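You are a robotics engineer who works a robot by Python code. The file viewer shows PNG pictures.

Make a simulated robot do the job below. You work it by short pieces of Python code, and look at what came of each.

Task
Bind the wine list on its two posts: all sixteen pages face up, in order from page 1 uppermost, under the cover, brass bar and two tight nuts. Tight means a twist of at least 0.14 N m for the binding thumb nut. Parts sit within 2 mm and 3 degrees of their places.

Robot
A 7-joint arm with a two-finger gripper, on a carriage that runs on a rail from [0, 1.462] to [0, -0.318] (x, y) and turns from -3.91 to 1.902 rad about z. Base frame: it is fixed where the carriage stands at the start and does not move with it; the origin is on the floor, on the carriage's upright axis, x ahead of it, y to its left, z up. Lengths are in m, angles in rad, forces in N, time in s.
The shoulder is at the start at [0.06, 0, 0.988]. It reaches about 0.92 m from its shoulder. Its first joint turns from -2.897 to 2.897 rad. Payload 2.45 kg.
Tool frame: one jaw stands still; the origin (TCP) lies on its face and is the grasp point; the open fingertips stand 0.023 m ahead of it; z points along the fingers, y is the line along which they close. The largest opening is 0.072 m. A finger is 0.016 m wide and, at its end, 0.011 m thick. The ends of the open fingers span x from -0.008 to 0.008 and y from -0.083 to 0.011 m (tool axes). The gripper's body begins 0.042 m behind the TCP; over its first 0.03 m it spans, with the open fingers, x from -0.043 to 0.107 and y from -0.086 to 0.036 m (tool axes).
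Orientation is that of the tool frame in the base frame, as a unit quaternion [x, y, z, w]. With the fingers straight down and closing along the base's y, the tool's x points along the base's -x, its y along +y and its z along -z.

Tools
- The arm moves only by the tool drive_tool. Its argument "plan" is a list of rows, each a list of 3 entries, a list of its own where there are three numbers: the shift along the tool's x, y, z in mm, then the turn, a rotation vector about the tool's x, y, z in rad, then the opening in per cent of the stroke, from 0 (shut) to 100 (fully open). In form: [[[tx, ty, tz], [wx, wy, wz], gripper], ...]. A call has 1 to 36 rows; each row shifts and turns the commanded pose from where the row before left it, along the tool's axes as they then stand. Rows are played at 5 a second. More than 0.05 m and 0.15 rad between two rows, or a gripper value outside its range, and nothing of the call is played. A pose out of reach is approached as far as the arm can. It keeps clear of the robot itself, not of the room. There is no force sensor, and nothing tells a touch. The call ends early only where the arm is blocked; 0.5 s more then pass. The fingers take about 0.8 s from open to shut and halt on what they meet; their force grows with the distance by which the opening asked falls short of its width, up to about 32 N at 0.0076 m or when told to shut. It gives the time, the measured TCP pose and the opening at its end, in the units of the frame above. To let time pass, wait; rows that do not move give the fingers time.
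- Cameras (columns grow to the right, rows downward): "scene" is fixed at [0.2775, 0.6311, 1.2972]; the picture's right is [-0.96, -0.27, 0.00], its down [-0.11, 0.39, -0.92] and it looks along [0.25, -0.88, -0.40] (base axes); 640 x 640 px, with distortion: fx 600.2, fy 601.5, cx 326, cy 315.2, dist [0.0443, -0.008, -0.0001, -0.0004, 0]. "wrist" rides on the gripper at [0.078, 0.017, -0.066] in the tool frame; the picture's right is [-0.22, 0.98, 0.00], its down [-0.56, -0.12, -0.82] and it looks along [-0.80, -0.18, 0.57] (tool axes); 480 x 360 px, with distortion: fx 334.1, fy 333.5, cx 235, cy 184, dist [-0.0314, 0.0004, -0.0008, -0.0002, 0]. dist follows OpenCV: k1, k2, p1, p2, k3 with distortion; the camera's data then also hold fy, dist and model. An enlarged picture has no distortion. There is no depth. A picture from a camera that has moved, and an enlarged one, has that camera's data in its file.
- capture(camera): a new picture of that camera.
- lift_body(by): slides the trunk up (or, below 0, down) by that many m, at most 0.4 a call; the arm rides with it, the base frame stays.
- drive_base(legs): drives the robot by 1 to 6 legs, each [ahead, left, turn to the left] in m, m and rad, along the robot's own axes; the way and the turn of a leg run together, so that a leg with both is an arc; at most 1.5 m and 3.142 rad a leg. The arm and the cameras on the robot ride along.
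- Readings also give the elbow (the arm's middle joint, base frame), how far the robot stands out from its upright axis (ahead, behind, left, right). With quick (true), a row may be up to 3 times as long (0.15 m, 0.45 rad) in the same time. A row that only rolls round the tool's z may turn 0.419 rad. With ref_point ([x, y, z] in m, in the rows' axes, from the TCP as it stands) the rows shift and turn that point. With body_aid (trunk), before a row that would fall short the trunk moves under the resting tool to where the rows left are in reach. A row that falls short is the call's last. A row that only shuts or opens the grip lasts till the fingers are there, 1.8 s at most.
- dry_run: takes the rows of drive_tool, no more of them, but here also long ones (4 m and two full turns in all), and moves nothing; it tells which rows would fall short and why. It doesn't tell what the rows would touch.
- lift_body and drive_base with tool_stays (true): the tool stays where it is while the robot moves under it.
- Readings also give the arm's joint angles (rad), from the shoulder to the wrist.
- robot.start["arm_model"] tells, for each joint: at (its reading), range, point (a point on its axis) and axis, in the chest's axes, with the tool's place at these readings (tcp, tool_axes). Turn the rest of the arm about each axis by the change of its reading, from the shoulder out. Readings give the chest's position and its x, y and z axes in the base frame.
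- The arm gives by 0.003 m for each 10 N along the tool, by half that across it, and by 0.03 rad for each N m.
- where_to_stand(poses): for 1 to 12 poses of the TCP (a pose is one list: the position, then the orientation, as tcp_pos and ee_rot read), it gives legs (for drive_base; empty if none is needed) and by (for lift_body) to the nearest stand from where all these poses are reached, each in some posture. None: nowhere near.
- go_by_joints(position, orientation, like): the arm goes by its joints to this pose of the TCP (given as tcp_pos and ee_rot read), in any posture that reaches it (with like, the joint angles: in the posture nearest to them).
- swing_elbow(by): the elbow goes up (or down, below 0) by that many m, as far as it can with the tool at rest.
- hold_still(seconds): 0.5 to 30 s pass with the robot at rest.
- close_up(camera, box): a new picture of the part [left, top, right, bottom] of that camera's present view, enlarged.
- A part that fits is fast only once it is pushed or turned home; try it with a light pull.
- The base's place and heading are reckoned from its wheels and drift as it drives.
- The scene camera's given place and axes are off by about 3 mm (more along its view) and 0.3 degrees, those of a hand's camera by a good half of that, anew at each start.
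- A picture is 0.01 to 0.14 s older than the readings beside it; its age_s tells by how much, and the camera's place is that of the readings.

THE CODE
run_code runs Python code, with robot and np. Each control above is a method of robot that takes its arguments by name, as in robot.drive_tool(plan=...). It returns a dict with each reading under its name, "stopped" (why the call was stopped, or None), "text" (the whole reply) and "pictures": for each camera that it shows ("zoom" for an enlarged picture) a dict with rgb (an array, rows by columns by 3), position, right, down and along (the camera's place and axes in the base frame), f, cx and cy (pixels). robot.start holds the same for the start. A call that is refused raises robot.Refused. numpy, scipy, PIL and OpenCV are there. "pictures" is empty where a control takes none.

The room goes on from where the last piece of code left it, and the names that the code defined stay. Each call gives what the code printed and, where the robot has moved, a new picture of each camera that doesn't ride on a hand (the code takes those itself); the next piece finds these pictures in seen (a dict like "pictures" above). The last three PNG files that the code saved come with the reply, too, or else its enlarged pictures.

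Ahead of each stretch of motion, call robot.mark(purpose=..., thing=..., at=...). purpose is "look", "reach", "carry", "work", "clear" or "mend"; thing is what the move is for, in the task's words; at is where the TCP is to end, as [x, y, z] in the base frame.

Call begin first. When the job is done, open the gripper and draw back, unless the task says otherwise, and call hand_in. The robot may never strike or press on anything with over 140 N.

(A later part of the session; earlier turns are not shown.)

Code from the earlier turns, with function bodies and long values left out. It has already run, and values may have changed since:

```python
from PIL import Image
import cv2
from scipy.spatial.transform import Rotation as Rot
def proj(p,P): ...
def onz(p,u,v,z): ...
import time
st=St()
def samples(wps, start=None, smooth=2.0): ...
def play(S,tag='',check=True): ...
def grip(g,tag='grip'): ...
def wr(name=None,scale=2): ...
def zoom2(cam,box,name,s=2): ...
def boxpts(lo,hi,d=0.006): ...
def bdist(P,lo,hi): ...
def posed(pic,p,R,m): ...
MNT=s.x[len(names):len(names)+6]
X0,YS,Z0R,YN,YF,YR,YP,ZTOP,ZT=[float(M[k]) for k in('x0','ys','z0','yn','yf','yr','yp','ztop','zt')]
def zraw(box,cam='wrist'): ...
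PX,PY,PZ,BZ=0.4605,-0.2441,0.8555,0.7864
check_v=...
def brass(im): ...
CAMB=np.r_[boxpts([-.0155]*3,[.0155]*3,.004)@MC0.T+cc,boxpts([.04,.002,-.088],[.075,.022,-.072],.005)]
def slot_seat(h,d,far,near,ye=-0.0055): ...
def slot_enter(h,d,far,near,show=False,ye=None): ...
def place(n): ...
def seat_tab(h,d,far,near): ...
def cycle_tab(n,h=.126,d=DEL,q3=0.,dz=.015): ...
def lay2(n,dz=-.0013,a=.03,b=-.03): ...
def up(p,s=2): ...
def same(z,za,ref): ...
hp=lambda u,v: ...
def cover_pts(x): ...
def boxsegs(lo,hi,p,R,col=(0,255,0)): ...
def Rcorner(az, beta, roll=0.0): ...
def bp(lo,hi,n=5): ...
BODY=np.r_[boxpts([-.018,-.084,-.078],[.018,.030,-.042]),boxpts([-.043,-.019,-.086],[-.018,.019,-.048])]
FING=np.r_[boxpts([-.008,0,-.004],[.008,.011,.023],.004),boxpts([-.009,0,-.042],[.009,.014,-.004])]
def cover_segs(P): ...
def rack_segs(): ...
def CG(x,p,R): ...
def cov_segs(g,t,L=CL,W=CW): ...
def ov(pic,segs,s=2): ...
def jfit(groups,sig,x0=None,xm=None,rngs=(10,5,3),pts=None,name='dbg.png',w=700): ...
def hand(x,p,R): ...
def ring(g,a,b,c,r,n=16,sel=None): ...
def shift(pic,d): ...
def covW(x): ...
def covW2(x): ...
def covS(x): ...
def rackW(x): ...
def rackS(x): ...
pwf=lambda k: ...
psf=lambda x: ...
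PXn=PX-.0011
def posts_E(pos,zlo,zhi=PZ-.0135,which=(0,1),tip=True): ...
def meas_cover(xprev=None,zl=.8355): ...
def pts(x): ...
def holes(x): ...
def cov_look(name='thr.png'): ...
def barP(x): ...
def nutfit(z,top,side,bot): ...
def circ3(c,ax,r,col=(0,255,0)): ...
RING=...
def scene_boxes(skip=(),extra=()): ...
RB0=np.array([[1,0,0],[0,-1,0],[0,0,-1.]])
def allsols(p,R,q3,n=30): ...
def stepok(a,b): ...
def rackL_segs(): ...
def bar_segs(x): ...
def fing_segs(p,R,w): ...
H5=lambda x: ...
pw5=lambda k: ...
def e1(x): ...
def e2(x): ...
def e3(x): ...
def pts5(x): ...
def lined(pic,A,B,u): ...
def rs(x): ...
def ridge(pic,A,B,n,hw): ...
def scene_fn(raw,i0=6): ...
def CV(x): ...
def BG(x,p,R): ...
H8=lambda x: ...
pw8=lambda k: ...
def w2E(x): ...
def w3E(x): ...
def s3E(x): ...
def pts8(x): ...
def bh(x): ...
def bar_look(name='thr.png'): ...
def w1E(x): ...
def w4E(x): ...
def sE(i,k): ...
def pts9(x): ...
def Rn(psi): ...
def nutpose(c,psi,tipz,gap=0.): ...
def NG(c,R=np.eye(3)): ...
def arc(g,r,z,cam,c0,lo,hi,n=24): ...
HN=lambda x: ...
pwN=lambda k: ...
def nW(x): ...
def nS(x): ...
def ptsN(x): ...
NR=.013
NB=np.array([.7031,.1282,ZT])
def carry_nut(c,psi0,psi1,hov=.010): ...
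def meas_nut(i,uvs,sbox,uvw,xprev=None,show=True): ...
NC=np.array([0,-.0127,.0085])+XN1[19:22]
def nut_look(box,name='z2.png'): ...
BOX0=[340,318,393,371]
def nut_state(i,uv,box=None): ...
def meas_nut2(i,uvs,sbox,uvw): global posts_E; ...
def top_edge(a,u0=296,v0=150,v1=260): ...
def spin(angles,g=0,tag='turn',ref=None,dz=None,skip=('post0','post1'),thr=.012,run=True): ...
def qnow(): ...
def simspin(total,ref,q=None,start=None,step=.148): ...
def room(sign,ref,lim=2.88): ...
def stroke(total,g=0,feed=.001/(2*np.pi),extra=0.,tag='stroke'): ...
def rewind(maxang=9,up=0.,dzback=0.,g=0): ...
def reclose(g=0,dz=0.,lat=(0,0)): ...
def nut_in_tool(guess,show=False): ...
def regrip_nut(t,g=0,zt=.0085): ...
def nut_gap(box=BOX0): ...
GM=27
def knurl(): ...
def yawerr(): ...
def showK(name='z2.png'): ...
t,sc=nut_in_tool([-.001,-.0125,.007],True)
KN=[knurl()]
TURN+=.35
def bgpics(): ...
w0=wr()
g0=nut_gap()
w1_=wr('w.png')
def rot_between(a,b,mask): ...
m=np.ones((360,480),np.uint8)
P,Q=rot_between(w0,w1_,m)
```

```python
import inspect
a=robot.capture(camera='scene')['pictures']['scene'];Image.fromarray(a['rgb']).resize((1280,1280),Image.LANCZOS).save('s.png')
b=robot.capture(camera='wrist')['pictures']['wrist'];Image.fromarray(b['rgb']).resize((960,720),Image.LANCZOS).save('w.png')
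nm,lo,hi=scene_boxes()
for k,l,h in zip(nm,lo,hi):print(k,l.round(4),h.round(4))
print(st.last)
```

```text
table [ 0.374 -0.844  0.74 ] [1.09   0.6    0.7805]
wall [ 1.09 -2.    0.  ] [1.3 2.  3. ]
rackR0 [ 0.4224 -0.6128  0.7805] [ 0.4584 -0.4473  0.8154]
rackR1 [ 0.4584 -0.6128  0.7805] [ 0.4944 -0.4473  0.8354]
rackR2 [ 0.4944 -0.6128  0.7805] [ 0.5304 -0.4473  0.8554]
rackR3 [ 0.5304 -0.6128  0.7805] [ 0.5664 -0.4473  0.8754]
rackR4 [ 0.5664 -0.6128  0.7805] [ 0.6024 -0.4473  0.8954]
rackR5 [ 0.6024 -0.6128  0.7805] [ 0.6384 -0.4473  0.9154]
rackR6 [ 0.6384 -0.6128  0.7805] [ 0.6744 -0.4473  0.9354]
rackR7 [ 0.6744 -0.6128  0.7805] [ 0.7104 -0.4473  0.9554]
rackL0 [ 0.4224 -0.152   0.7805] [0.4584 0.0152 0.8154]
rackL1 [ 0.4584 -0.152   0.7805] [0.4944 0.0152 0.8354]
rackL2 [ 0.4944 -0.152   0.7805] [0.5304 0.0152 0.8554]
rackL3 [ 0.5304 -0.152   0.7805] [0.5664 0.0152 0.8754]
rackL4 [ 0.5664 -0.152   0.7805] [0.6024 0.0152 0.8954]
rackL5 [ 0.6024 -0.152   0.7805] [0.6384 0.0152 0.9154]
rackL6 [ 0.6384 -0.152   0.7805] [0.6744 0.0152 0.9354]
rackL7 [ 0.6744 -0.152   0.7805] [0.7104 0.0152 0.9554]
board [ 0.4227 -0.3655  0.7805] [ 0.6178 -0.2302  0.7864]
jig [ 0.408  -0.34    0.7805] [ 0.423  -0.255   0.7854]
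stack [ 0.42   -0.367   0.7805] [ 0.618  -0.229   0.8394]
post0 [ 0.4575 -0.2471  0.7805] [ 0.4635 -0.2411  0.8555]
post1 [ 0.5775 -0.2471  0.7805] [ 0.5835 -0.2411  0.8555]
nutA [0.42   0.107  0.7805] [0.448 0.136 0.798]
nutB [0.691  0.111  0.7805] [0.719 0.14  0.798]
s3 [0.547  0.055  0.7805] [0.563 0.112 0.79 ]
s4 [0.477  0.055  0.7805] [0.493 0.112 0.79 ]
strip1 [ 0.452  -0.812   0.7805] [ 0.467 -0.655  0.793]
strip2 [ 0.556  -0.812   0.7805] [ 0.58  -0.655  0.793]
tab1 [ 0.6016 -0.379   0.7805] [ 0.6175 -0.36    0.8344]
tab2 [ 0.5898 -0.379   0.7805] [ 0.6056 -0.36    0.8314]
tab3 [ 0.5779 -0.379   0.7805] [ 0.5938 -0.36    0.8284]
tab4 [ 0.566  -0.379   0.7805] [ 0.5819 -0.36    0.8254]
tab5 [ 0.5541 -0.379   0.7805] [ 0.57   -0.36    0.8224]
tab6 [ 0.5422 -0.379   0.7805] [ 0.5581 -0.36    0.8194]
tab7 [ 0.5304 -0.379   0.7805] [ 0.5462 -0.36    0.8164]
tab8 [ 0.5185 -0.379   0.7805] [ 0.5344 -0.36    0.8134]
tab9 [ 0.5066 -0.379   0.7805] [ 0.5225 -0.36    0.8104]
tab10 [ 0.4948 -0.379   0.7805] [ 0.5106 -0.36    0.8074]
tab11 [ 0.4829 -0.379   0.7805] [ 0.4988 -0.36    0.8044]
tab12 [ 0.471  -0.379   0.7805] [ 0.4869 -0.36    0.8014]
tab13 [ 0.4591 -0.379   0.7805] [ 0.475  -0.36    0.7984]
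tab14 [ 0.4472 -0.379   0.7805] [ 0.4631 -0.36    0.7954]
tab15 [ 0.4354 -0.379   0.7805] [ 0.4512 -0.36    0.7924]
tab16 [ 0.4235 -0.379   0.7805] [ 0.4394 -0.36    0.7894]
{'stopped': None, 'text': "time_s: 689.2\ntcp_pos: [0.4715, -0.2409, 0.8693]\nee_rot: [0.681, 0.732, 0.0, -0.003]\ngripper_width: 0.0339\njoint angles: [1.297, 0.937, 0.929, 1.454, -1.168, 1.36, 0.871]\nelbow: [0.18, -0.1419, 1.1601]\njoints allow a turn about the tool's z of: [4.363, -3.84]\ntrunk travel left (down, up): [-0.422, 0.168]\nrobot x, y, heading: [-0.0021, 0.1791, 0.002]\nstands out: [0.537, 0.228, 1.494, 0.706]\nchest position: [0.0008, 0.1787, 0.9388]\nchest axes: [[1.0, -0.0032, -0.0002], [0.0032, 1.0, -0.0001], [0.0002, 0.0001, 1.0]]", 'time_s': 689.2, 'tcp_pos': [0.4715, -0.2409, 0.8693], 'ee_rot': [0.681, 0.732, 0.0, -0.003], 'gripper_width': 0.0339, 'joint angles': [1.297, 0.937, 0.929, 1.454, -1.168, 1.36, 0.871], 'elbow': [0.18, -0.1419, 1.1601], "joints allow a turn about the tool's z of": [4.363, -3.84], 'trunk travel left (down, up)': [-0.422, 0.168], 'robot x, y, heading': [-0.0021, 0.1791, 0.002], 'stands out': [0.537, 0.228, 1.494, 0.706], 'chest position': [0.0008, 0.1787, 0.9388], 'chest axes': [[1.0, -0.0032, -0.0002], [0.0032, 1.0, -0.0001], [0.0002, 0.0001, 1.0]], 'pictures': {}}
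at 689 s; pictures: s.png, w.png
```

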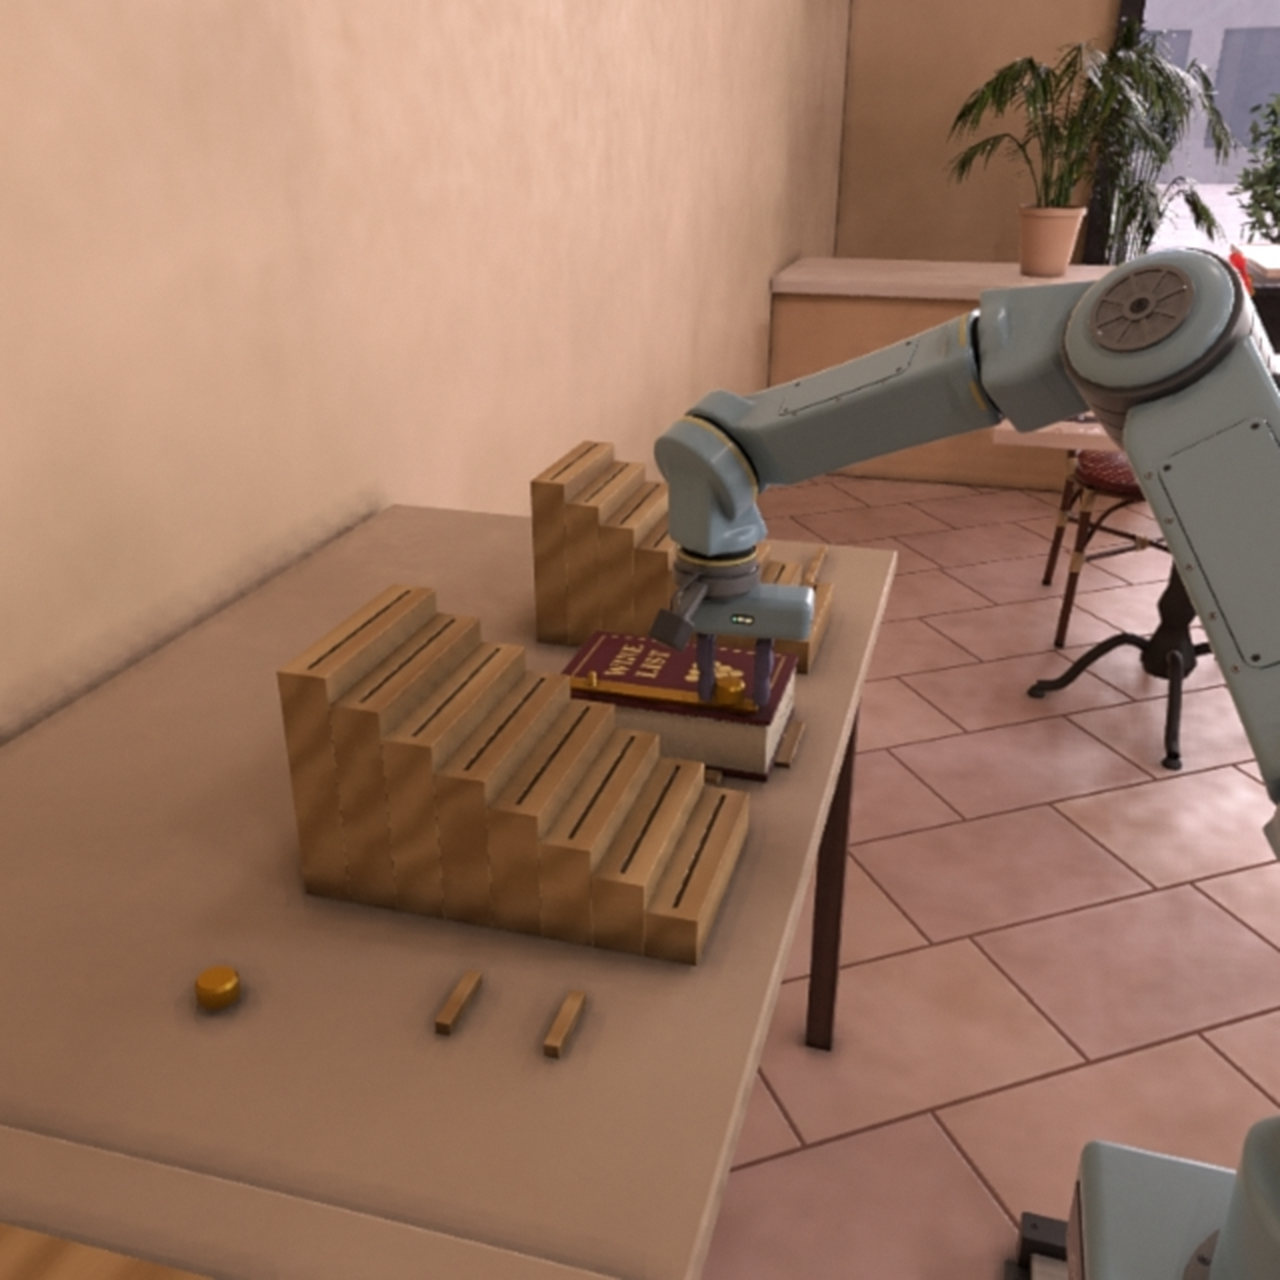

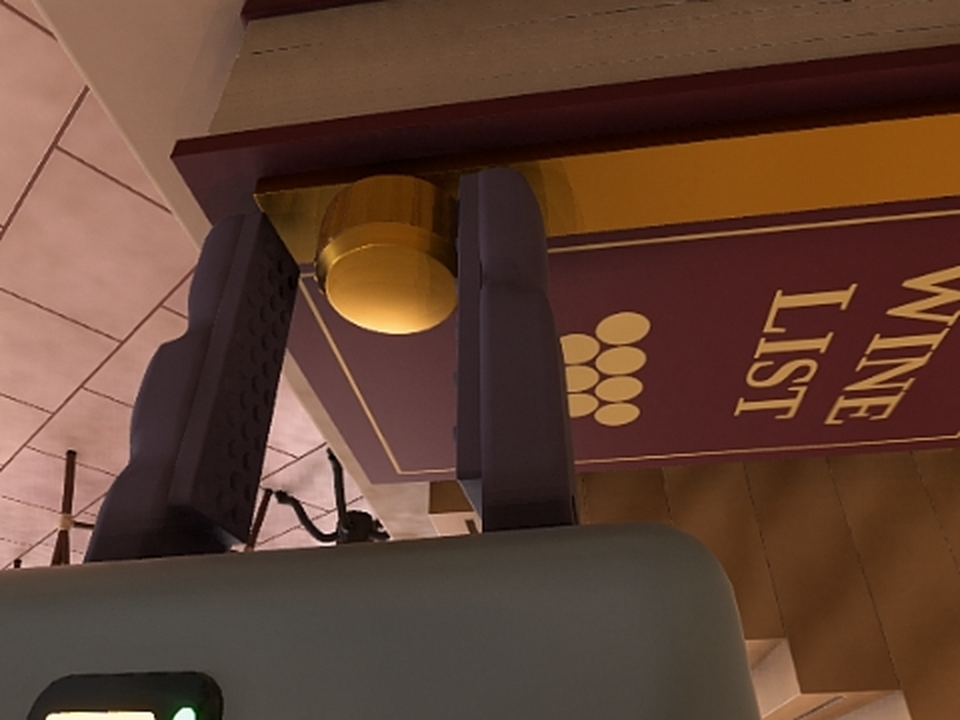

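```python
print(CAMB.shape,CAMB.min(0),CAMB.max(0),BODY.min(0),BODY.max(0),RING.min(0),RING.max(0),FING.min(0),FING.max(0))
print(CAMB[:3],MNT)
cF=np.array([PXn+.12+.0003,PY+.001])
bx=scene_boxes(('post0','post1','nutA'),[('nutN',([PXn-.013,PY-.012,.8436],[PXn+.0135,PY+.014,.8616]))])
def gclear(p,R,g,bx,held=None):
    nm,lo,hi=bx;w=.072*g/100;out={}
    for k,X in {'fix':FING,'mov':FING*[1,-1,1]-[0,w,0],'body':BODY,'cam':CAMB,'ring':RING}.items():
        d=bdist(X@R.T+p,lo,hi).min(0);out[k]=(round(d.min()*1000,1),nm[d.argmin()])
    return out
for psi in np.arange(0,360,15):
    o=[]
    for tz in(.8465,.852):
        p,R=nutpose(cF,np.radians(psi),tz,0);p=p+R@[0,-.0009,0];c=gclear(p,R,50,bx);o.append({k:v for k,v in c.items() if v[0]<15 and k not in('fix','mov')})
    print(psi,o)
```

```text
(532, 3) [ 0.04   -0.0005 -0.0945] [ 0.1128  0.0392 -0.0514] [-0.043 -0.084 -0.086] [ 0.018  0.03  -0.042] [-0.05 -0.05 -0.15] [ 0.05   0.05  -0.075] [-0.009  0.    -0.042] [0.009 0.014 0.023]
[[ 0.1128  0.0089 -0.0691]
 [ 0.1098  0.0082 -0.0669]
 [ 0.1067  0.0075 -0.0647]] [-0.0008  0.0017 -0.0003  0.0001 -0.0037  0.0027]
0 [{}, {}]
15 [{}, {}]
30 [{}, {}]
45 [{}, {}]
60 [{'cam': (np.float64(5.1), 'rackL6')}, {'cam': (np.float64(9.0), 'rackL6')}]
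75 [{'cam': (np.float64(0.4), 'rackL6')}, {'cam': (np.float64(3.8), 'rackL6')}]
90 [{'cam': (np.float64(7.2), 'rackL5')}, {'cam': (np.float64(9.7), 'rackL6')}]
105 [{'cam': (np.float64(5.5), 'rackL5')}, {'cam': (np.float64(11.0), 'rackL5')}]
120 [{}, {}]
135 [{}, {}]
150 [{}, {}]
165 [{}, {}]
180 [{}, {}]
195 [{}, {}]
210 [{}, {}]
225 [{}, {}]
240 [{}, {}]
255 [{}, {}]
270 [{}, {}]
285 [{}, {}]
300 [{}, {}]
315 [{}, {}]
330 [{}, {}]
345 [{}, {}]
at 689 s; pictures: none, as the robot has not moved
```

```python
_sb4=scene_boxes
def scene_boxes(skip=(),extra=()):
    return _sb4(list(skip)+['nutA'],list(extra)+([] if 'nutN' in skip else [('nutN',([PXn-.013,PY-.012,.8436],[PXn+.0135,PY+.014,.8616]))]))
psi_now=np.arctan2(st.R[1,0],st.R[0,0]);print(psi_now,NB)
def toB(psiB):
    ph,Rh=nutpose(NB,psiB,ZT+.028,.004);p0=st.p.copy();p1=p0+st.R@[0,.0035,0];ps=lambda t:Rn(psi_now+(psiB-psi_now)*t)
    W=[(p1,st.R,50,.006),(p1+[0,0,.03],st.R,52,.02),(np.r_[p1[:2]*.9+ph[:2]*.1,.955],ps(.15),52),(np.r_[p1[:2]*.55+ph[:2]*.45,.99],ps(.45),52),(np.r_[p1[:2]*.25+ph[:2]*.75,.985],ps(.7),52),(np.r_[p1[:2]*.04+ph[:2]*.96,.92],ps(.92),52),(ph+[0,0,.025],Rh,52),(ph,Rh,52,.018)]
    return samples(W)
def carryB(p0,psi0,psi1,c,hov=.010,start=None,zt=.0085):
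    pe,Re=nutpose(c,psi1,PZ+hov+.0035+(zt-.0085));ps=lambda t:Rn(psi0+(psi1-psi0)*t)
    W=[(p0+[0,0,.035],ps(.02),0,.02),(np.r_[p0[:2]*.97+pe[:2]*.03,.93],ps(.15),0),(np.r_[p0[:2]*.85+pe[:2]*.15,1.0],ps(.3),0),(np.r_[p0[:2]*.55+pe[:2]*.45,1.02],ps(.55),0),(np.r_[p0[:2]*.2+pe[:2]*.8,1.0],ps(.8),0),(pe+[0,0,.06],ps(.95),0),(pe+[0,0,.025],Re,0,.03),(pe,Re,0,.015)]
    return samples(W,start=start)
HN_=boxpts([-.013,-.025,.0085],[.013,.001,.0265])
for psiB in(2.2,2.6,3.0,3.3):
    S=toB(psiB);q=check_v(S,skip=('post0','nutN','nutB'),tag='toB %.1f'%psiB)
    pg,Rg=nutpose(NB,psiB,ZT+.0035,0);S2=samples([(pg,Rg,52,.01)],start=S[-1]);q=check_v(S2,q=q,start=S[-1],skip=('nutB',),tag=' down')
    for psi1 in(5.0,5.3):
        S3=carryB(pg,psiB,psi1,cF,start=(pg,Rg,0));q3=check_v(S3,q=q,start=(pg,Rg,0),skip=('nutB','post1'),held=HN_,tag='  carry %.1f'%psi1)
        Q,SS=simspin(6.8,np.array([0,-.0121,0]),q=q3,start=S3[-1][:2]);i=np.argmax(Q[:,6]>2.88);print('    room',6.8*i/len(Q),Q[i].round(2))
```

```text
1.644782608695653 [0.7031 0.1282 0.7805]
toB 2.2 18 rows q [ 0.45  1.14  0.94  1.11 -1.31  1.51  0.91] lim j2 0.92 |j6|min 1.35 vmax 0.10 {'fix': (7, 'stack', 0), 'mov': (7, 'stack', 0)}
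 down 5 rows q [ 0.46  1.17  0.93  1.14 -1.32  1.45  0.95] lim j2 0.89 |j6|min 1.45 vmax 0.02 {'fix': (4, 'table', 4), 'mov': (4, 'table', 4)}
  carry 5.0 25 rows q [ 1.09  1.12  1.05  1.02 -1.43  1.7  -2.62] lim j7 0.35 |j6|min 1.46 vmax 0.20 {'fix': (9, 'table', 0), 'mov': (9, 'table', 0), 'body': (29, 'rackL7', 4), 'held': (5, 'table', 0)}
    room 5.469565217391304 [ 0.97  1.02  0.68  0.97 -1.05  1.57  2.89]
  carry 5.3 27 rows q [ 1.09  1.12  1.05  1.   -1.44  1.72 -2.94] lim j7 0.04 |j6|min 1.46 vmax 0.20 {'fix': (9, 'table', 0), 'mov': (9, 'table', 0), 'held': (5, 'table', 0)}
    room 5.765217391304348 [ 0.97  1.02  0.68  0.97 -1.05  1.57  2.89]
toB 2.6 18 rows q [ 0.47  1.15  0.97  1.14 -1.35  1.51  0.54] lim j2 0.91 |j6|min 1.35 vmax 0.10 {'fix': (7, 'stack', 0), 'mov': (7, 'stack', 0), 'body': (30, 'rackL7', 13)}
 down 5 rows q [ 0.48  1.18  0.97  1.17 -1.36  1.46  0.57] lim j2 0.88 |j6|min 1.46 vmax 0.02 {'fix': (4, 'table', 4), 'mov': (4, 'table', 4)}
  carry 5.0 23 rows q [ 1.1   1.12  1.05  1.02 -1.43  1.7  -2.62] lim j7 0.35 |j6|min 1.47 vmax 0.21 {'fix': (9, 'table', 0), 'mov': (9, 'table', 0), 'body': (27, 'rackL7', 4), 'held': (5, 'table', 0)}
    room 5.469565217391304 [ 0.98  1.03  0.69  0.97 -1.07  1.57  2.9 ]
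  carry 5.3 25 rows q [ 1.09  1.13  1.06  1.   -1.44  1.72 -2.94] lim j7 0.04 |j6|min 1.47 vmax 0.20 {'fix': (9, 'table', 0), 'mov': (9, 'table', 0), 'body': (27, 'rackL7', 4), 'held': (5, 'table', 0)}
    room 5.765217391304348 [ 0.98  1.03  0.7   0.97 -1.07  1.57  2.89]
toB 3.0 18 rows q [ 0.49  1.15  1.01  1.18 -1.38  1.51  0.17] lim j2 0.91 |j6|min 1.35 vmax 0.09 {'fix': (7, 'stack', 0), 'mov': (7, 'stack', 0), 'body': (22, 'rackL7', 13)}
 down 5 rows q [ 0.5   1.18  1.    1.2  -1.39  1.47  0.2 ] lim j2 0.88 |j6|min 1.47 vmax 0.01 {'fix': (4, 'table', 4), 'mov': (4, 'table', 4)}
  carry 5.0 20 rows q [ 1.1   1.12  1.06  1.02 -1.44  1.71 -2.62] lim j7 0.35 |j6|min 1.48 vmax 0.23 {'fix': (9, 'table', 0), 'mov': (9, 'table', 0), 'held': (5, 'table', 0)}
    room 5.469565217391304 [ 0.98  1.03  0.71  0.97 -1.08  1.58  2.9 ]
  carry 5.3 22 rows q [ 1.09  1.13  1.06  1.   -1.45  1.72 -2.94] lim j7 0.03 |j6|min 1.48 vmax 0.22 {'fix': (9, 'table', 0), 'mov': (9, 'table', 0), 'body': (29, 'rackL7', 4), 'held': (5, 'table', 0)}
    room 5.765217391304348 [ 0.98  1.03  0.72  0.97 -1.09  1.58  2.9 ]
toB 3.3 18 rows q [ 0.51  1.15  1.04  1.21 -1.4   1.52 -0.11] lim j2 0.91 |j6|min 1.35 vmax 0.11 {'fix': (7, 'stack', 0), 'mov': (7, 'stack', 0), 'body': (23, 'rackL7', 13)}
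 down 5 rows q [ 0.51  1.19  1.03  1.22 -1.42  1.48 -0.08] lim j2 0.87 |j6|min 1.48 vmax 0.01 {'fix': (4, 'table', 4), 'mov': (4, 'table', 4)}
  carry 5.0 19 rows q [ 1.1   1.12  1.06  1.02 -1.44  1.71 -2.62] lim j7 0.34 |j6|min 1.48 vmax 0.23 {'fix': (9, 'table', 0), 'mov': (9, 'table', 0), 'held': (5, 'table', 0)}
    room 5.469565217391304 [ 0.98  1.03  0.72  0.97 -1.09  1.58  2.9 ]
  carry 5.3 20 rows q [ 1.09  1.13  1.06  1.   -1.45  1.72 -2.94] lim j7 0.03 |j6|min 1.48 vmax 0.23 {'fix': (9, 'table', 0), 'mov': (9, 'table', 0), 'held': (5, 'table', 0)}
    room 5.765217391304348 [ 0.99  1.04  0.73  0.97 -1.1   1.59  2.9 ]
at 689 s; pictures: none, as the robot has not moved
```

```python
p0=st.p.copy();p1=p0+st.R@[0,.0035,0]
S=samples([(p1,st.R,50,.006),(p1+[0,0,.03],st.R,52,.022)],smooth=1.2)
check_v(S,skip=('post0','nutN'),tag='clear')
robot.mark(purpose='clear',thing='binding thumb nut on the near post',at=[float(a) for a in S[-1][0]])
play(S,'clear')
psiB=2.6;ph,Rh=nutpose(NB,psiB,ZT+.028,.004);ps=lambda t:Rn(psi_now+(psiB-psi_now)*t)
S=samples([(np.r_[p1[:2]*.9+ph[:2]*.1,.955],ps(.15),52),(np.r_[p1[:2]*.55+ph[:2]*.45,.99],ps(.45),52),(np.r_[p1[:2]*.25+ph[:2]*.75,.99],ps(.7),52),(np.r_[p1[:2]*.03+ph[:2]*.97,.925],ps(.92),52),(ph+[0,0,.025],Rh,52),(ph,Rh,52,.018)])
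check_v(S,skip=('nutB',),tag='toB',thr=.06);assert min(v[0] for v in st.worst.values())>.015
robot.mark(purpose='reach',thing='second binding thumb nut',at=[float(a) for a in ph-[0,0,.0245]])
play(S,'hoverB')
wr('w.png');zoom2('wrist',[100,50,300,200],'z.png',1)
```

```text
clear 4 rows q [ 1.29  0.9   0.94  1.42 -1.15  1.42  0.83] lim j4 1.11 |j6|min 1.35 vmax 0.03 {'fix': (7, 'stack', 0), 'mov': (7, 'stack', 0)}
clear t 690.4 err [-1.8 -1.2  2.2] [ 4.  4. -2.] w 0.0365 q [ 1.29  0.91  0.95  1.41 -1.16  1.43  0.82] 
toB 16 rows q [ 0.47  1.15  0.98  1.14 -1.36  1.52  0.54] lim j2 0.91 |j6|min 1.44 vmax 0.10 {'fix': (24, 'nutN', 0), 'mov': (19, 'rackL6', 9), 'body': (33, 'rackL7', 11)}
hoverB t 694.0 err [-3.5 -0.7  3.6] [-0.  6. -1.] w 0.0365 q [ 0.48  1.15  0.99  1.16 -1.36  1.52  0.55]
at 694 s; pictures: scene, w.png, z.png
```

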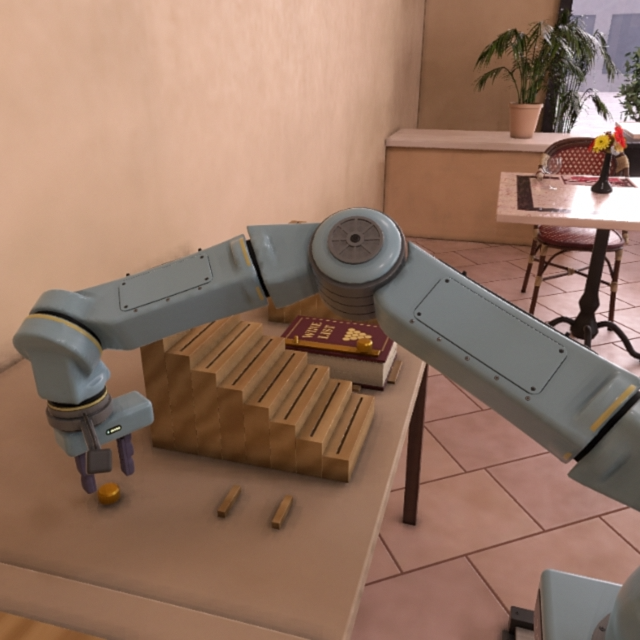

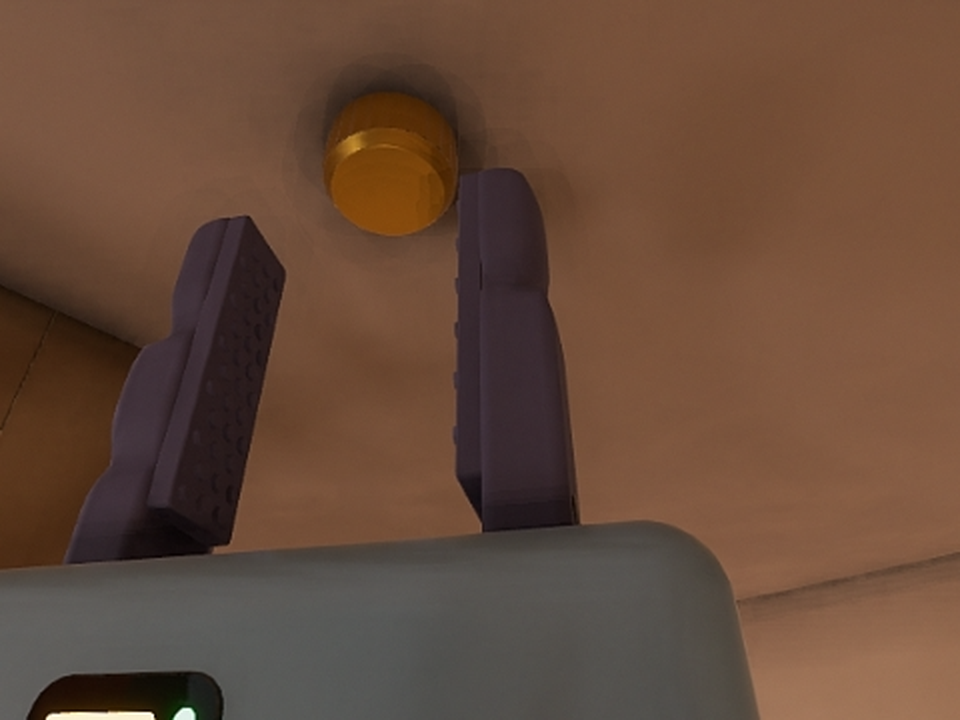

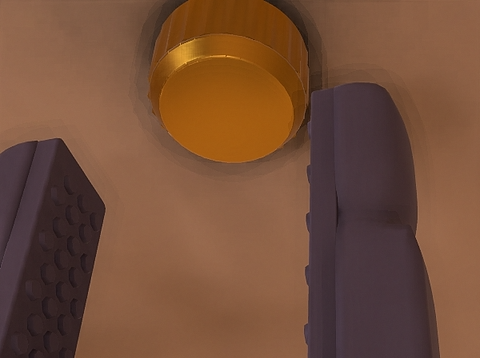

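```python
src=inspect.getsource(nut_in_tool).replace('def nut_in_tool(guess,show=False)','def nut_in_tool(guess,show=False,box=[100,50,300,200])').replace('zraw([100,50,300,200])','zraw(box)')
exec(src)
raw=wr();pic=posed(raw,np.zeros(3),RB0,MNT)
for z in(.030,.033,.036,.039):
    X=onz(pic,np.array([195.7,95.5]),-z);t=RB0.T@np.ravel(X);
    U=proj(pic,np.array([np.ravel(X)+[0,.0109,0],np.ravel(X)-[0,.0109,0]]));print(z,(t*1000).round(1),np.linalg.norm(U[0]-U[1]))
X=onz(pic,np.array([195.7,95.5]),-.036);g0=RB0.T@np.ravel(X)
nt,sc=nut_in_tool(g0,show=True,box=[110,20,290,155])
```

```text
Traceback (most recent call last):
  File "code177", line 5, in <module>
    X=onz(pic,np.array([195.7,95.5]),-z);t=RB0.T@np.ravel(X);
TypeError: onz() missing 1 required positional argument: 'z'
at 694 s; pictures: none, as the robot has not moved
```

```python
for z in(.030,.033,.036,.039):
    X=onz(pic,195.7,95.5,-z);t=RB0.T@np.ravel(X);
    rr=np.array(pic['right']);U=proj(pic,np.array([np.ravel(X)+.0109*rr,np.ravel(X)-.0109*rr]));print(z,(t*1000).round(1),np.linalg.norm(U[0]-U[1]))
X=onz(pic,195.7,95.5,-.036);g0=RB0.T@np.ravel(X)
nt,sc=nut_in_tool(g0,show=True,box=[110,20,290,155])
```

```text
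0.03 [  1.1 -13.2  30. ] 59.79521107426701
0.033 [ -1.3 -14.2  33. ] 57.98007223455381
0.036 [ -3.7 -15.2  36. ] 56.2718631524107
0.039 [ -6.1 -16.2  39. ] 54.6614072844783
nut in tool [ -4.72 -16.16  36.76] score 33 / 38
at 694 s; pictures: dbgn.png
```

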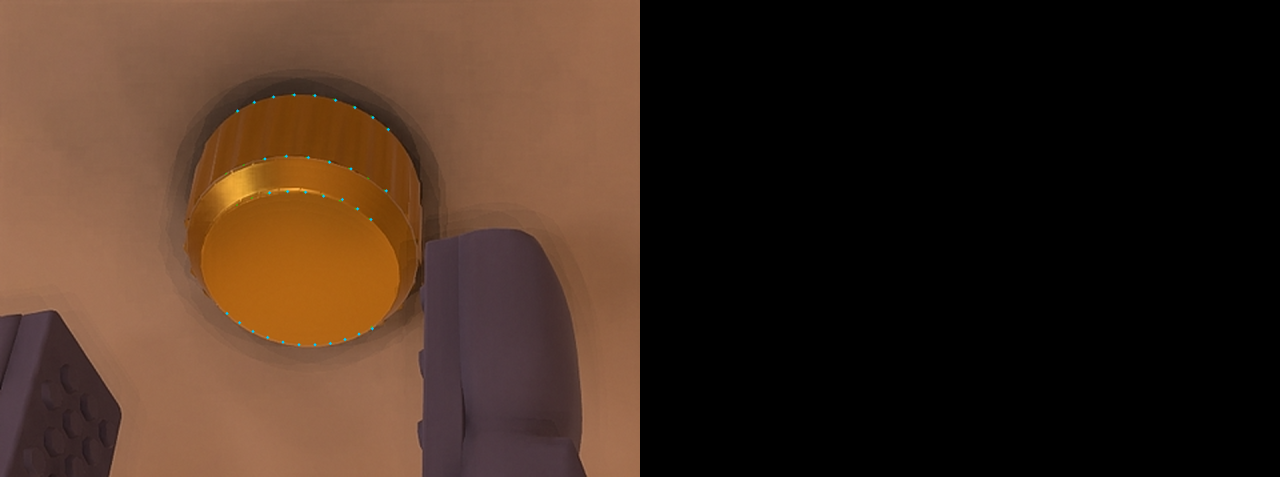

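```python
ZTB=.010
pg=st.p+st.R@[nt[0]+.0003,nt[1]+NR+.0010,nt[2]-ZTB]
pm=st.p+st.R@[nt[0]*.8,0,.011]
S=samples([(pm,st.R,52,.012),(pg,st.R,47,.010)],smooth=1.5)
check_v(S,skip=('nutB',),tag='down')
robot.mark(purpose='reach',thing='second binding thumb nut',at=[float(a) for a in pg])
play(S,'down')
nt,sc=nut_in_tool([0,-.014,ZTB],show=True)
```

```text
down 5 rows q [ 0.47  1.19  0.98  1.14 -1.38  1.48  0.56] lim j2 0.87 |j6|min 1.48 vmax 0.02 {'fix': (1, 'table', 4), 'mov': (1, 'table', 4)}
down t 695.3 err [-3.8  0.4  1.6] [1. 2. 1.] w 0.0347 q [ 0.48  1.19  0.97  1.16 -1.37  1.47  0.57] 
nut in tool [  0.05 -15.21   8.45] score 33 / 38
at 695 s; pictures: scene, dbgn.png
```

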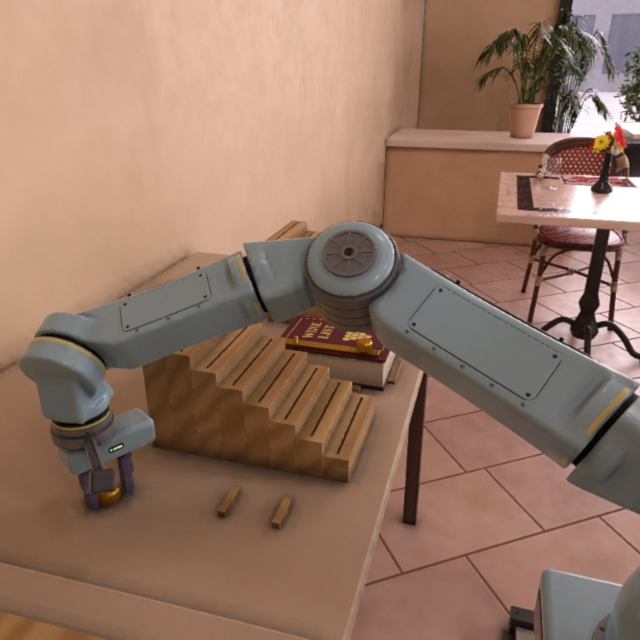

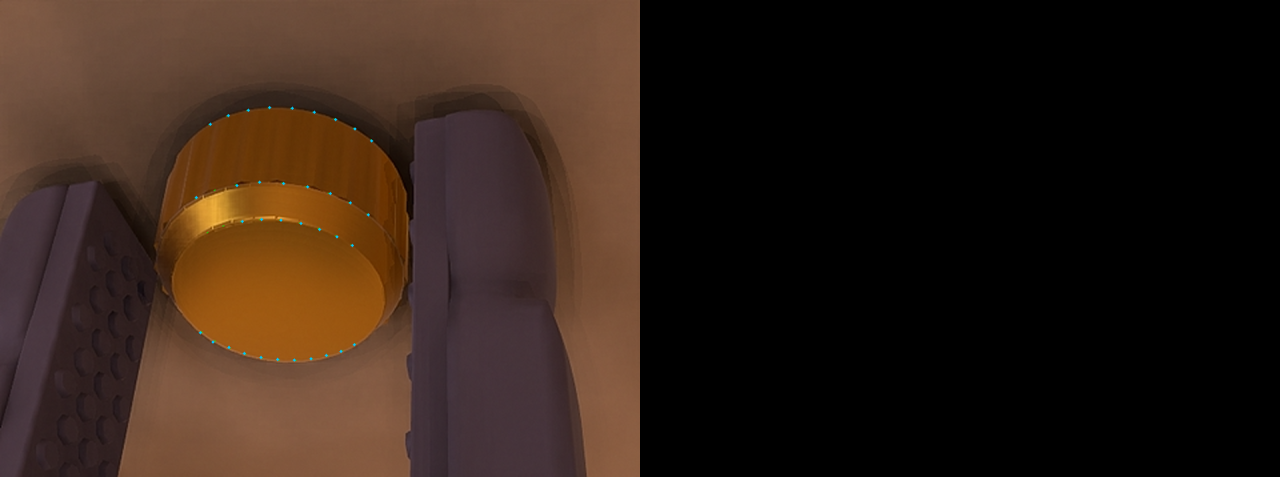

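```python
regrip_nut(nt+[0,.0004,0],g=0,zt=.0096)
ntB,sc=nut_in_tool([0,-.0125,.009],show=True)
```

```text
close t 696.0 err [-2.4  0.7  0.7] [1. 2. 1.] w 0.0244 q [ 0.48  1.18  0.97  1.16 -1.36  1.47  0.56] 
nut in tool [  0.25 -12.15   9.66] score 31 / 38
at 696 s; pictures: scene, dbgn.png
```

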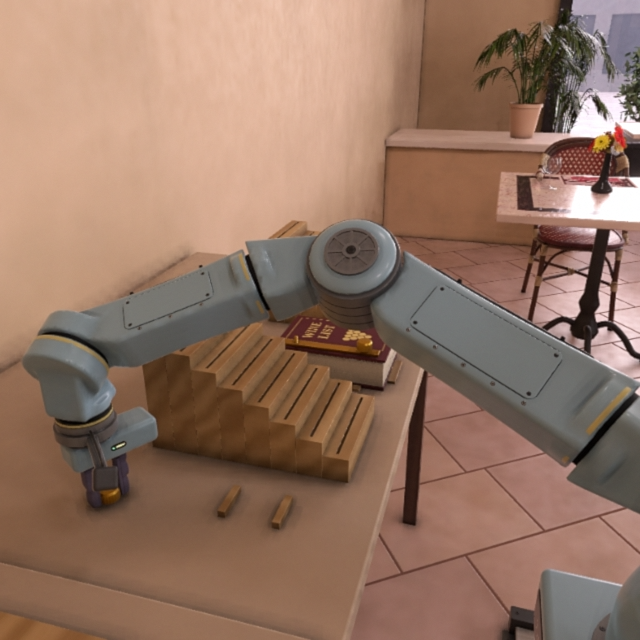

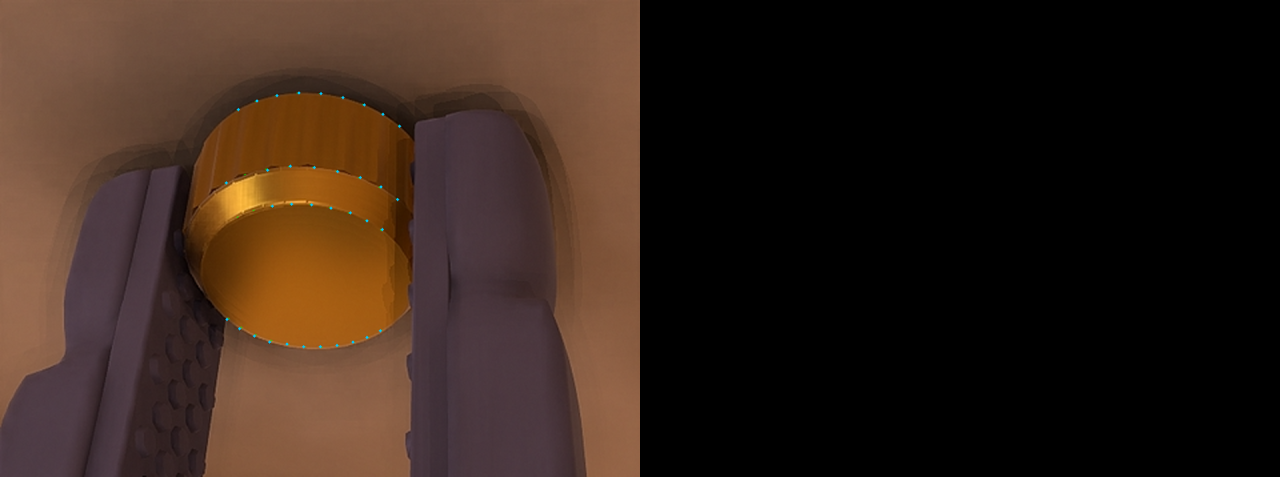

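```python
for l in st.log[-75:]:
    tag,p,R,tp,er,q=l;c=p+R@[0,-.0121,0];cr=np.array(tp)+Rot.from_quat(er).as_matrix()@[0,-.0121,.0085]
    print(tag,'psi %.2f'%(np.arctan2(R[1,0],R[0,0])%(2*np.pi)),'cmd',((c-[PXn,PY,PZ])*1000).round(1),'read top',((cr-[PXn,PY,PZ])*1000).round(1))
```

```text
overposts2 psi 4.71 cmd [-38.6 -54.1  25.1] read top [-30.2 -54.1  22.8]
thread psi 4.72 cmd [-38.7 -53.9   7.4] read top [-30.  -52.7   7. ]
down psi 4.72 cmd [-38.7 -53.9   3.7] read top [-29.8 -54.4   3.5]
laid2 psi 4.72 cmd [-74.7 -53.9   3.7] read top [-64.8 -53.9   4.6]
nudge psi 4.72 cmd [-55.7 -53.9   2.7] read top [-47.4 -54.7   0.6]
prepick1 psi 4.71 cmd [ 84.4 283.6 131.4] read top [ 84.2 274.1 131. ]
grip1 psi 4.71 cmd [ 77.8 245.6 116.4] read top [ 77.1 237.5 116.9]
hover1 psi 4.71 cmd [  98.9 -217.1   98.5] read top [  97.9 -225.1   98.1]
shift psi 4.71 cmd [  99.7 -216.7   93.6] read top [  99.4 -224.8   92.4]
dip psi 4.71 cmd [  99.4 -216.6   86.7] read top [  98.8 -223.8   87.1]
lift psi 4.71 cmd [  98.7 -216.6   92.7] read top [  99.4 -225.3   90.6]
dip psi 4.71 cmd [  98.6 -216.8   87.7] read top [  99.8 -224.9   85.3]
level psi 4.72 cmd [  98.1 -213.5   79.9] read top [  98.5 -220.4   78.2]
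seat psi 4.72 cmd [  98.1 -214.3   56.7] read top [  98.4 -222.2   55.7]
foot1 psi 4.71 cmd [  99.6 -277.8  184.4] read top [ 100.8 -277.6  176.3]
overposts1 psi 4.71 cmd [-38.6 -54.1  25.1] read top [-29.6 -53.9  24.8]
thread psi 4.70 cmd [-39.  -52.5   6.7] read top [-31.3 -52.6   5.6]
tip psi 4.70 cmd [-38.7 -52.2   5.4] read top [-30.9 -52.3   4.9]
laid1 psi 4.70 cmd [-68.7 -52.2   5.4] read top [-58.9 -51.8   4. ]
drive psi 4.70 cmd [ -68.7 -280.2    5.4] read top [ -60.3 -278.1    4.7]
aboveC psi 5.34 cmd [  45.7 -605.6   81.5] read top [  53.7 -599.4   79.4]
sink psi 5.34 cmd [  46.2 -604.1  -38.5] read top [  53.2 -600.7  -39.8]
underC psi 5.34 cmd [  69.7 -587.7  -46.5] read top [  76.9 -582.3  -48.3]
gripC psi 5.34 cmd [  70.4 -588.6  -35.4] read top [  77.4 -583.4  -37.3]
liftC psi 5.35 cmd [  66.  -591.7    4.8] read top [  73.1 -585.5    4. ]
turnC psi 3.77 cmd [ -41.7 -472.8  111.6] read top [ -37.1 -479.   111.9]
drive psi 3.77 cmd [-41.7  15.2 111.6] read top [-37.7  11.9 112.3]
hoverC psi 3.77 cmd [-41.7  15.2  27.1] read top [-38.5   8.   27.5]
thread psi 3.77 cmd [-38.8  15.2   5.6] read top [-35.4   6.5   6.4]
tip psi 3.77 cmd [-38.1  15.2   5. ] read top [-34.9   6.4   6. ]
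laidC psi 3.77 cmd [-55.1  38.7   4.5] read top [-51.4  30.2   4.2]
aboveBar psi 6.28 cmd [148.2 339.2   4.9] read top [148.3 339.   -2.8]
atBar psi 0.00 cmd [168.2 317.5 -50.6] read top [165.7 315.9 -58. ]
gripBar psi 0.00 cmd [168.2 318.  -52. ] read top [165.1 315.7 -60.6]
drawBar psi 0.00 cmd [144.2 330.8 -51.7] read top [142.1 329.1 -59.4]
gripBar2 psi 0.00 cmd [217.2 330.5 -52.9] read top [213.  327.9 -60.4]
hoverBar psi 0.00 cmd [60.   3.1 36.7] read top [58.9  1.1 28.6]
thread psi 0.00 cmd [59.1  4.7 16.1] read top [56.6  3.2  6.1]
barDown psi 0.00 cmd [59.1  4.7  8.5] read top [57.7  3.1  1.3]
barDown2 psi 0.00 cmd [59.1  5.5  7.5] read top [58.5  4.  -2.1]
offBar psi 0.00 cmd [59.1  3.6 22.5] read top [57.5  4.1 13.6]
aboveNutA psi 2.60 cmd [-22.7 370.1 -24. ] read top [-24.4 369.1 -34.9]
gripNutA psi 2.60 cmd [-21.8 367.8 -49. ] read top [-22.9 366.2 -57.1]
hoverNutA psi 5.00 cmd [-0.9 -0.3 36.5] read top [-2.8 -1.2 25.9]
onPost psi 5.00 cmd [ 1.7  2.9 25.4] read top [-0.6  0.5 15.6]
press psi 5.00 cmd [ 1.7  2.7 23.4] read top [-0.5  1.1 14.9]
press psi 5.00 cmd [ 1.7  2.7 21.9] read top [-1.2  1.6 14.3]
press psi 5.00 cmd [ 1.7  2.7 17.9] read top [-0.5  1.1 11. ]
turn psi 1.86 cmd [ 1.6  1.8 16.8] read top [ 0.1 -0.8  9. ]
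stroke psi 5.19 cmd [ 1.6  2.7 18.3] read top [-0.6  2.5 10.4]
open psi 5.19 cmd [-2.9  0.4 18.3] read top [-4.5 -0.2  8.8]
back psi 5.26 cmd [-2.7  0.1 18.3] read top [-4.6 -0.3  8.5]
close psi 5.26 cmd [ 0.9  2.7 19.7] read top [0.4 0.5 9.3]
stroke psi 0.04 cmd [ 0.9  2.7 18.9] read top [-0.3  0.4  9.3]
stroke psi 5.33 cmd [ 0.9  2.7 18.7] read top [-0.6  1.9  8.4]
open psi 5.33 cmd [-3.2 -0.2 18.7] read top [-4.8 -2.   9.7]
back psi 5.26 cmd [-3.4  0.1 18.7] read top [-5.7 -0.7 10. ]
close psi 5.26 cmd [ 1.2  2.6 18.3] read top [-0.1  0.7  9.2]
stroke psi 0.04 cmd [ 1.2  2.6 17.4] read top [-1.   1.   7.3]
stroke psi 5.78 cmd [ 1.2  2.6 17.4] read top [0.2 1.  7.7]
open psi 5.78 cmd [-1.2 -1.8 17.4] read top [-3.5 -3.4 10. ]
back psi 5.41 cmd [-2.6 -0.6 17.4] read top [-4.5 -4.2 10.7]
close psi 5.41 cmd [ 0.8  4.1 15.6] read top [-1.   1.2  8.2]
stroke psi 0.19 cmd [ 0.8  4.1 14.8] read top [-0.9  0.9  7.9]
stroke psi 5.78 cmd [ 0.8  4.1 14.6] read top [-0.5  1.2  7.9]
open psi 5.78 cmd [-1.6 -0.3 14.6] read top [-3.3 -1.7  8. ]
back psi 5.09 cmd [-3.8  2.3 14.6] read top [-4.5  0.1  8.4]
close psi 5.09 cmd [ 1.1  3.7 13.8] read top [-0.2  1.9  8.1]
stroke psi 1.99 cmd [ 1.1  3.7 13.3] read top [-1.   3.   6.8]
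snug psi 1.64 cmd [ 1.3  3.8 13.3] read top [-0.3  2.2  5.3]
open psi 1.64 cmd [ 1.3  3.8 13.3] read top [-0.   2.4  5.3]
clear psi 1.64 cmd [ 4.8  4.1 43.3] read top [ 3.  3. 37.]
hoverB psi 2.60 cmd [246.2 376.5 -24. ] read top [242.7 375.8 -28.9]
down psi 2.60 cmd [248.9 372.4 -50.8] read top [245.1 372.7 -57.7]
close psi 2.60 cmd [247.5 370.1 -49.6] read top [245.1 370.7 -57.4]
at 696 s; pictures: none, as the robot has not moved
```

```python
NC[:]=[0.0002,-.01215,.0096]
cH=np.array([PXn+.12+.0020,PY+.0028]);psi1=5.15
S=carryB(st.p.copy(),psiB,psi1,cH+ (Rn(psi1)@[0,-(NR-.0121),0])[:2],zt=.0096,hov=.009)
check_v(S,skip=('nutB','post1'),held=HN_,tag='carry',thr=.05)
assert st.margin>.1 and min(v[0] for k,v in st.worst.items() if v[1]!='table')>.02
robot.mark(purpose='carry',thing='second binding thumb nut to the far post',at=[float(a) for a in S[-1][0]-[0,0,.016]])
play(S,'hoverNutB')
wr('w.png');SB=[268,298,328,358];a=zraw(SB,'scene');Image.fromarray(a['rgb']).save('z.png')
```

```text
carry 24 rows q [ 1.09  1.12  1.05  1.01 -1.44  1.71 -2.78] lim j7 0.20 |j6|min 1.48 vmax 0.20 {'fix': (7, 'table', 0), 'mov': (7, 'table', 0), 'body': (24, 'rackL7', 4), 'held': (4, 'table', 0)}
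hoverNutB t 701.3 err [-1.8 -0.7  1.1] [ 0.  4. -1.] w 0.0241 q [ 1.09  1.12  1.06  1.01 -1.44  1.72 -2.78]
at 701 s; pictures: scene, w.png, z.png
```

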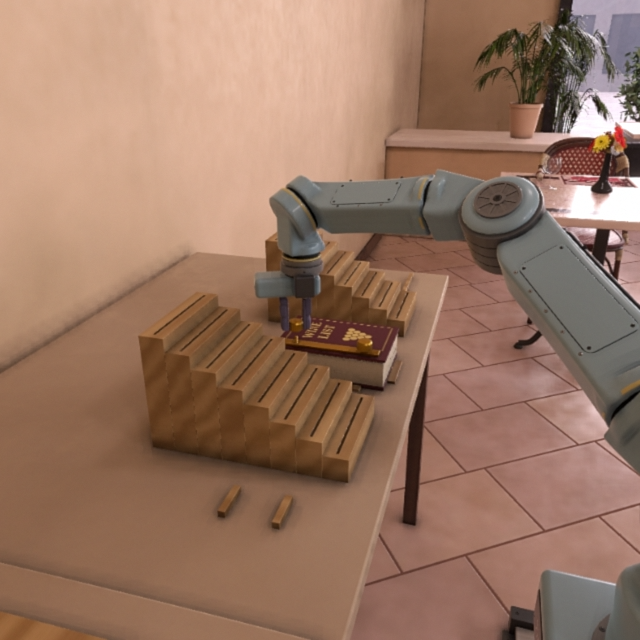

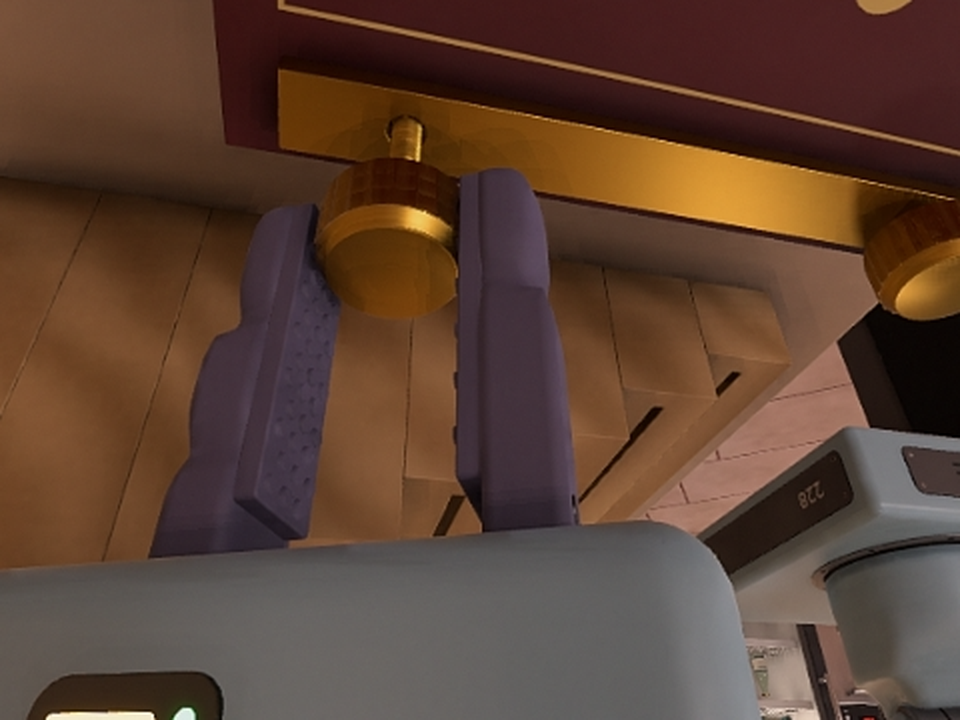

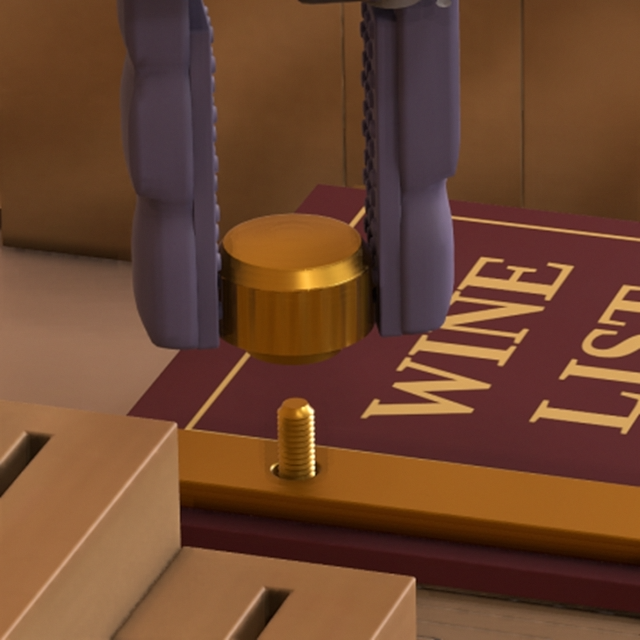

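```python
_src_mn=inspect.getsource(meas_nut)
exec(_src_mn.replace('np.array([0,-.0127,.0085])','np.array([0,-.0124,NC[2]])'))
d,xB=meas_nut(1,np.array([292,242.]),SB,np.array([140.2,3.8]))
```

```text
hand [-1.7 -3.2  1.3 -2.6  2.8 -2.1] scene [-0.41 -0.29  0.27 -0.12] nut [ 0.11  0.38  0.18  3.    1.22  7.98 17.92] {(1, 0): (14, 0.1, 0.0), (1, 1): (14, -0.1, 0.0), (1, 2): (1, 0.4, 0.0), (2, 37): (8, -0.1, 0.2), (2, 38): (8, 0.2, 0.1), (2, 39): (3, -0.1, 0.1), (2, 40): (5, -0.4, 0.0), (2, 41): (5, 0.1, 0.0)}
nut bottom - tip [ 0.28 -0.64 10.18] [0.14 0.28 0.21] axis [-0.0004  0.0025  1.    ]
at 701 s; pictures: dbg.png
```

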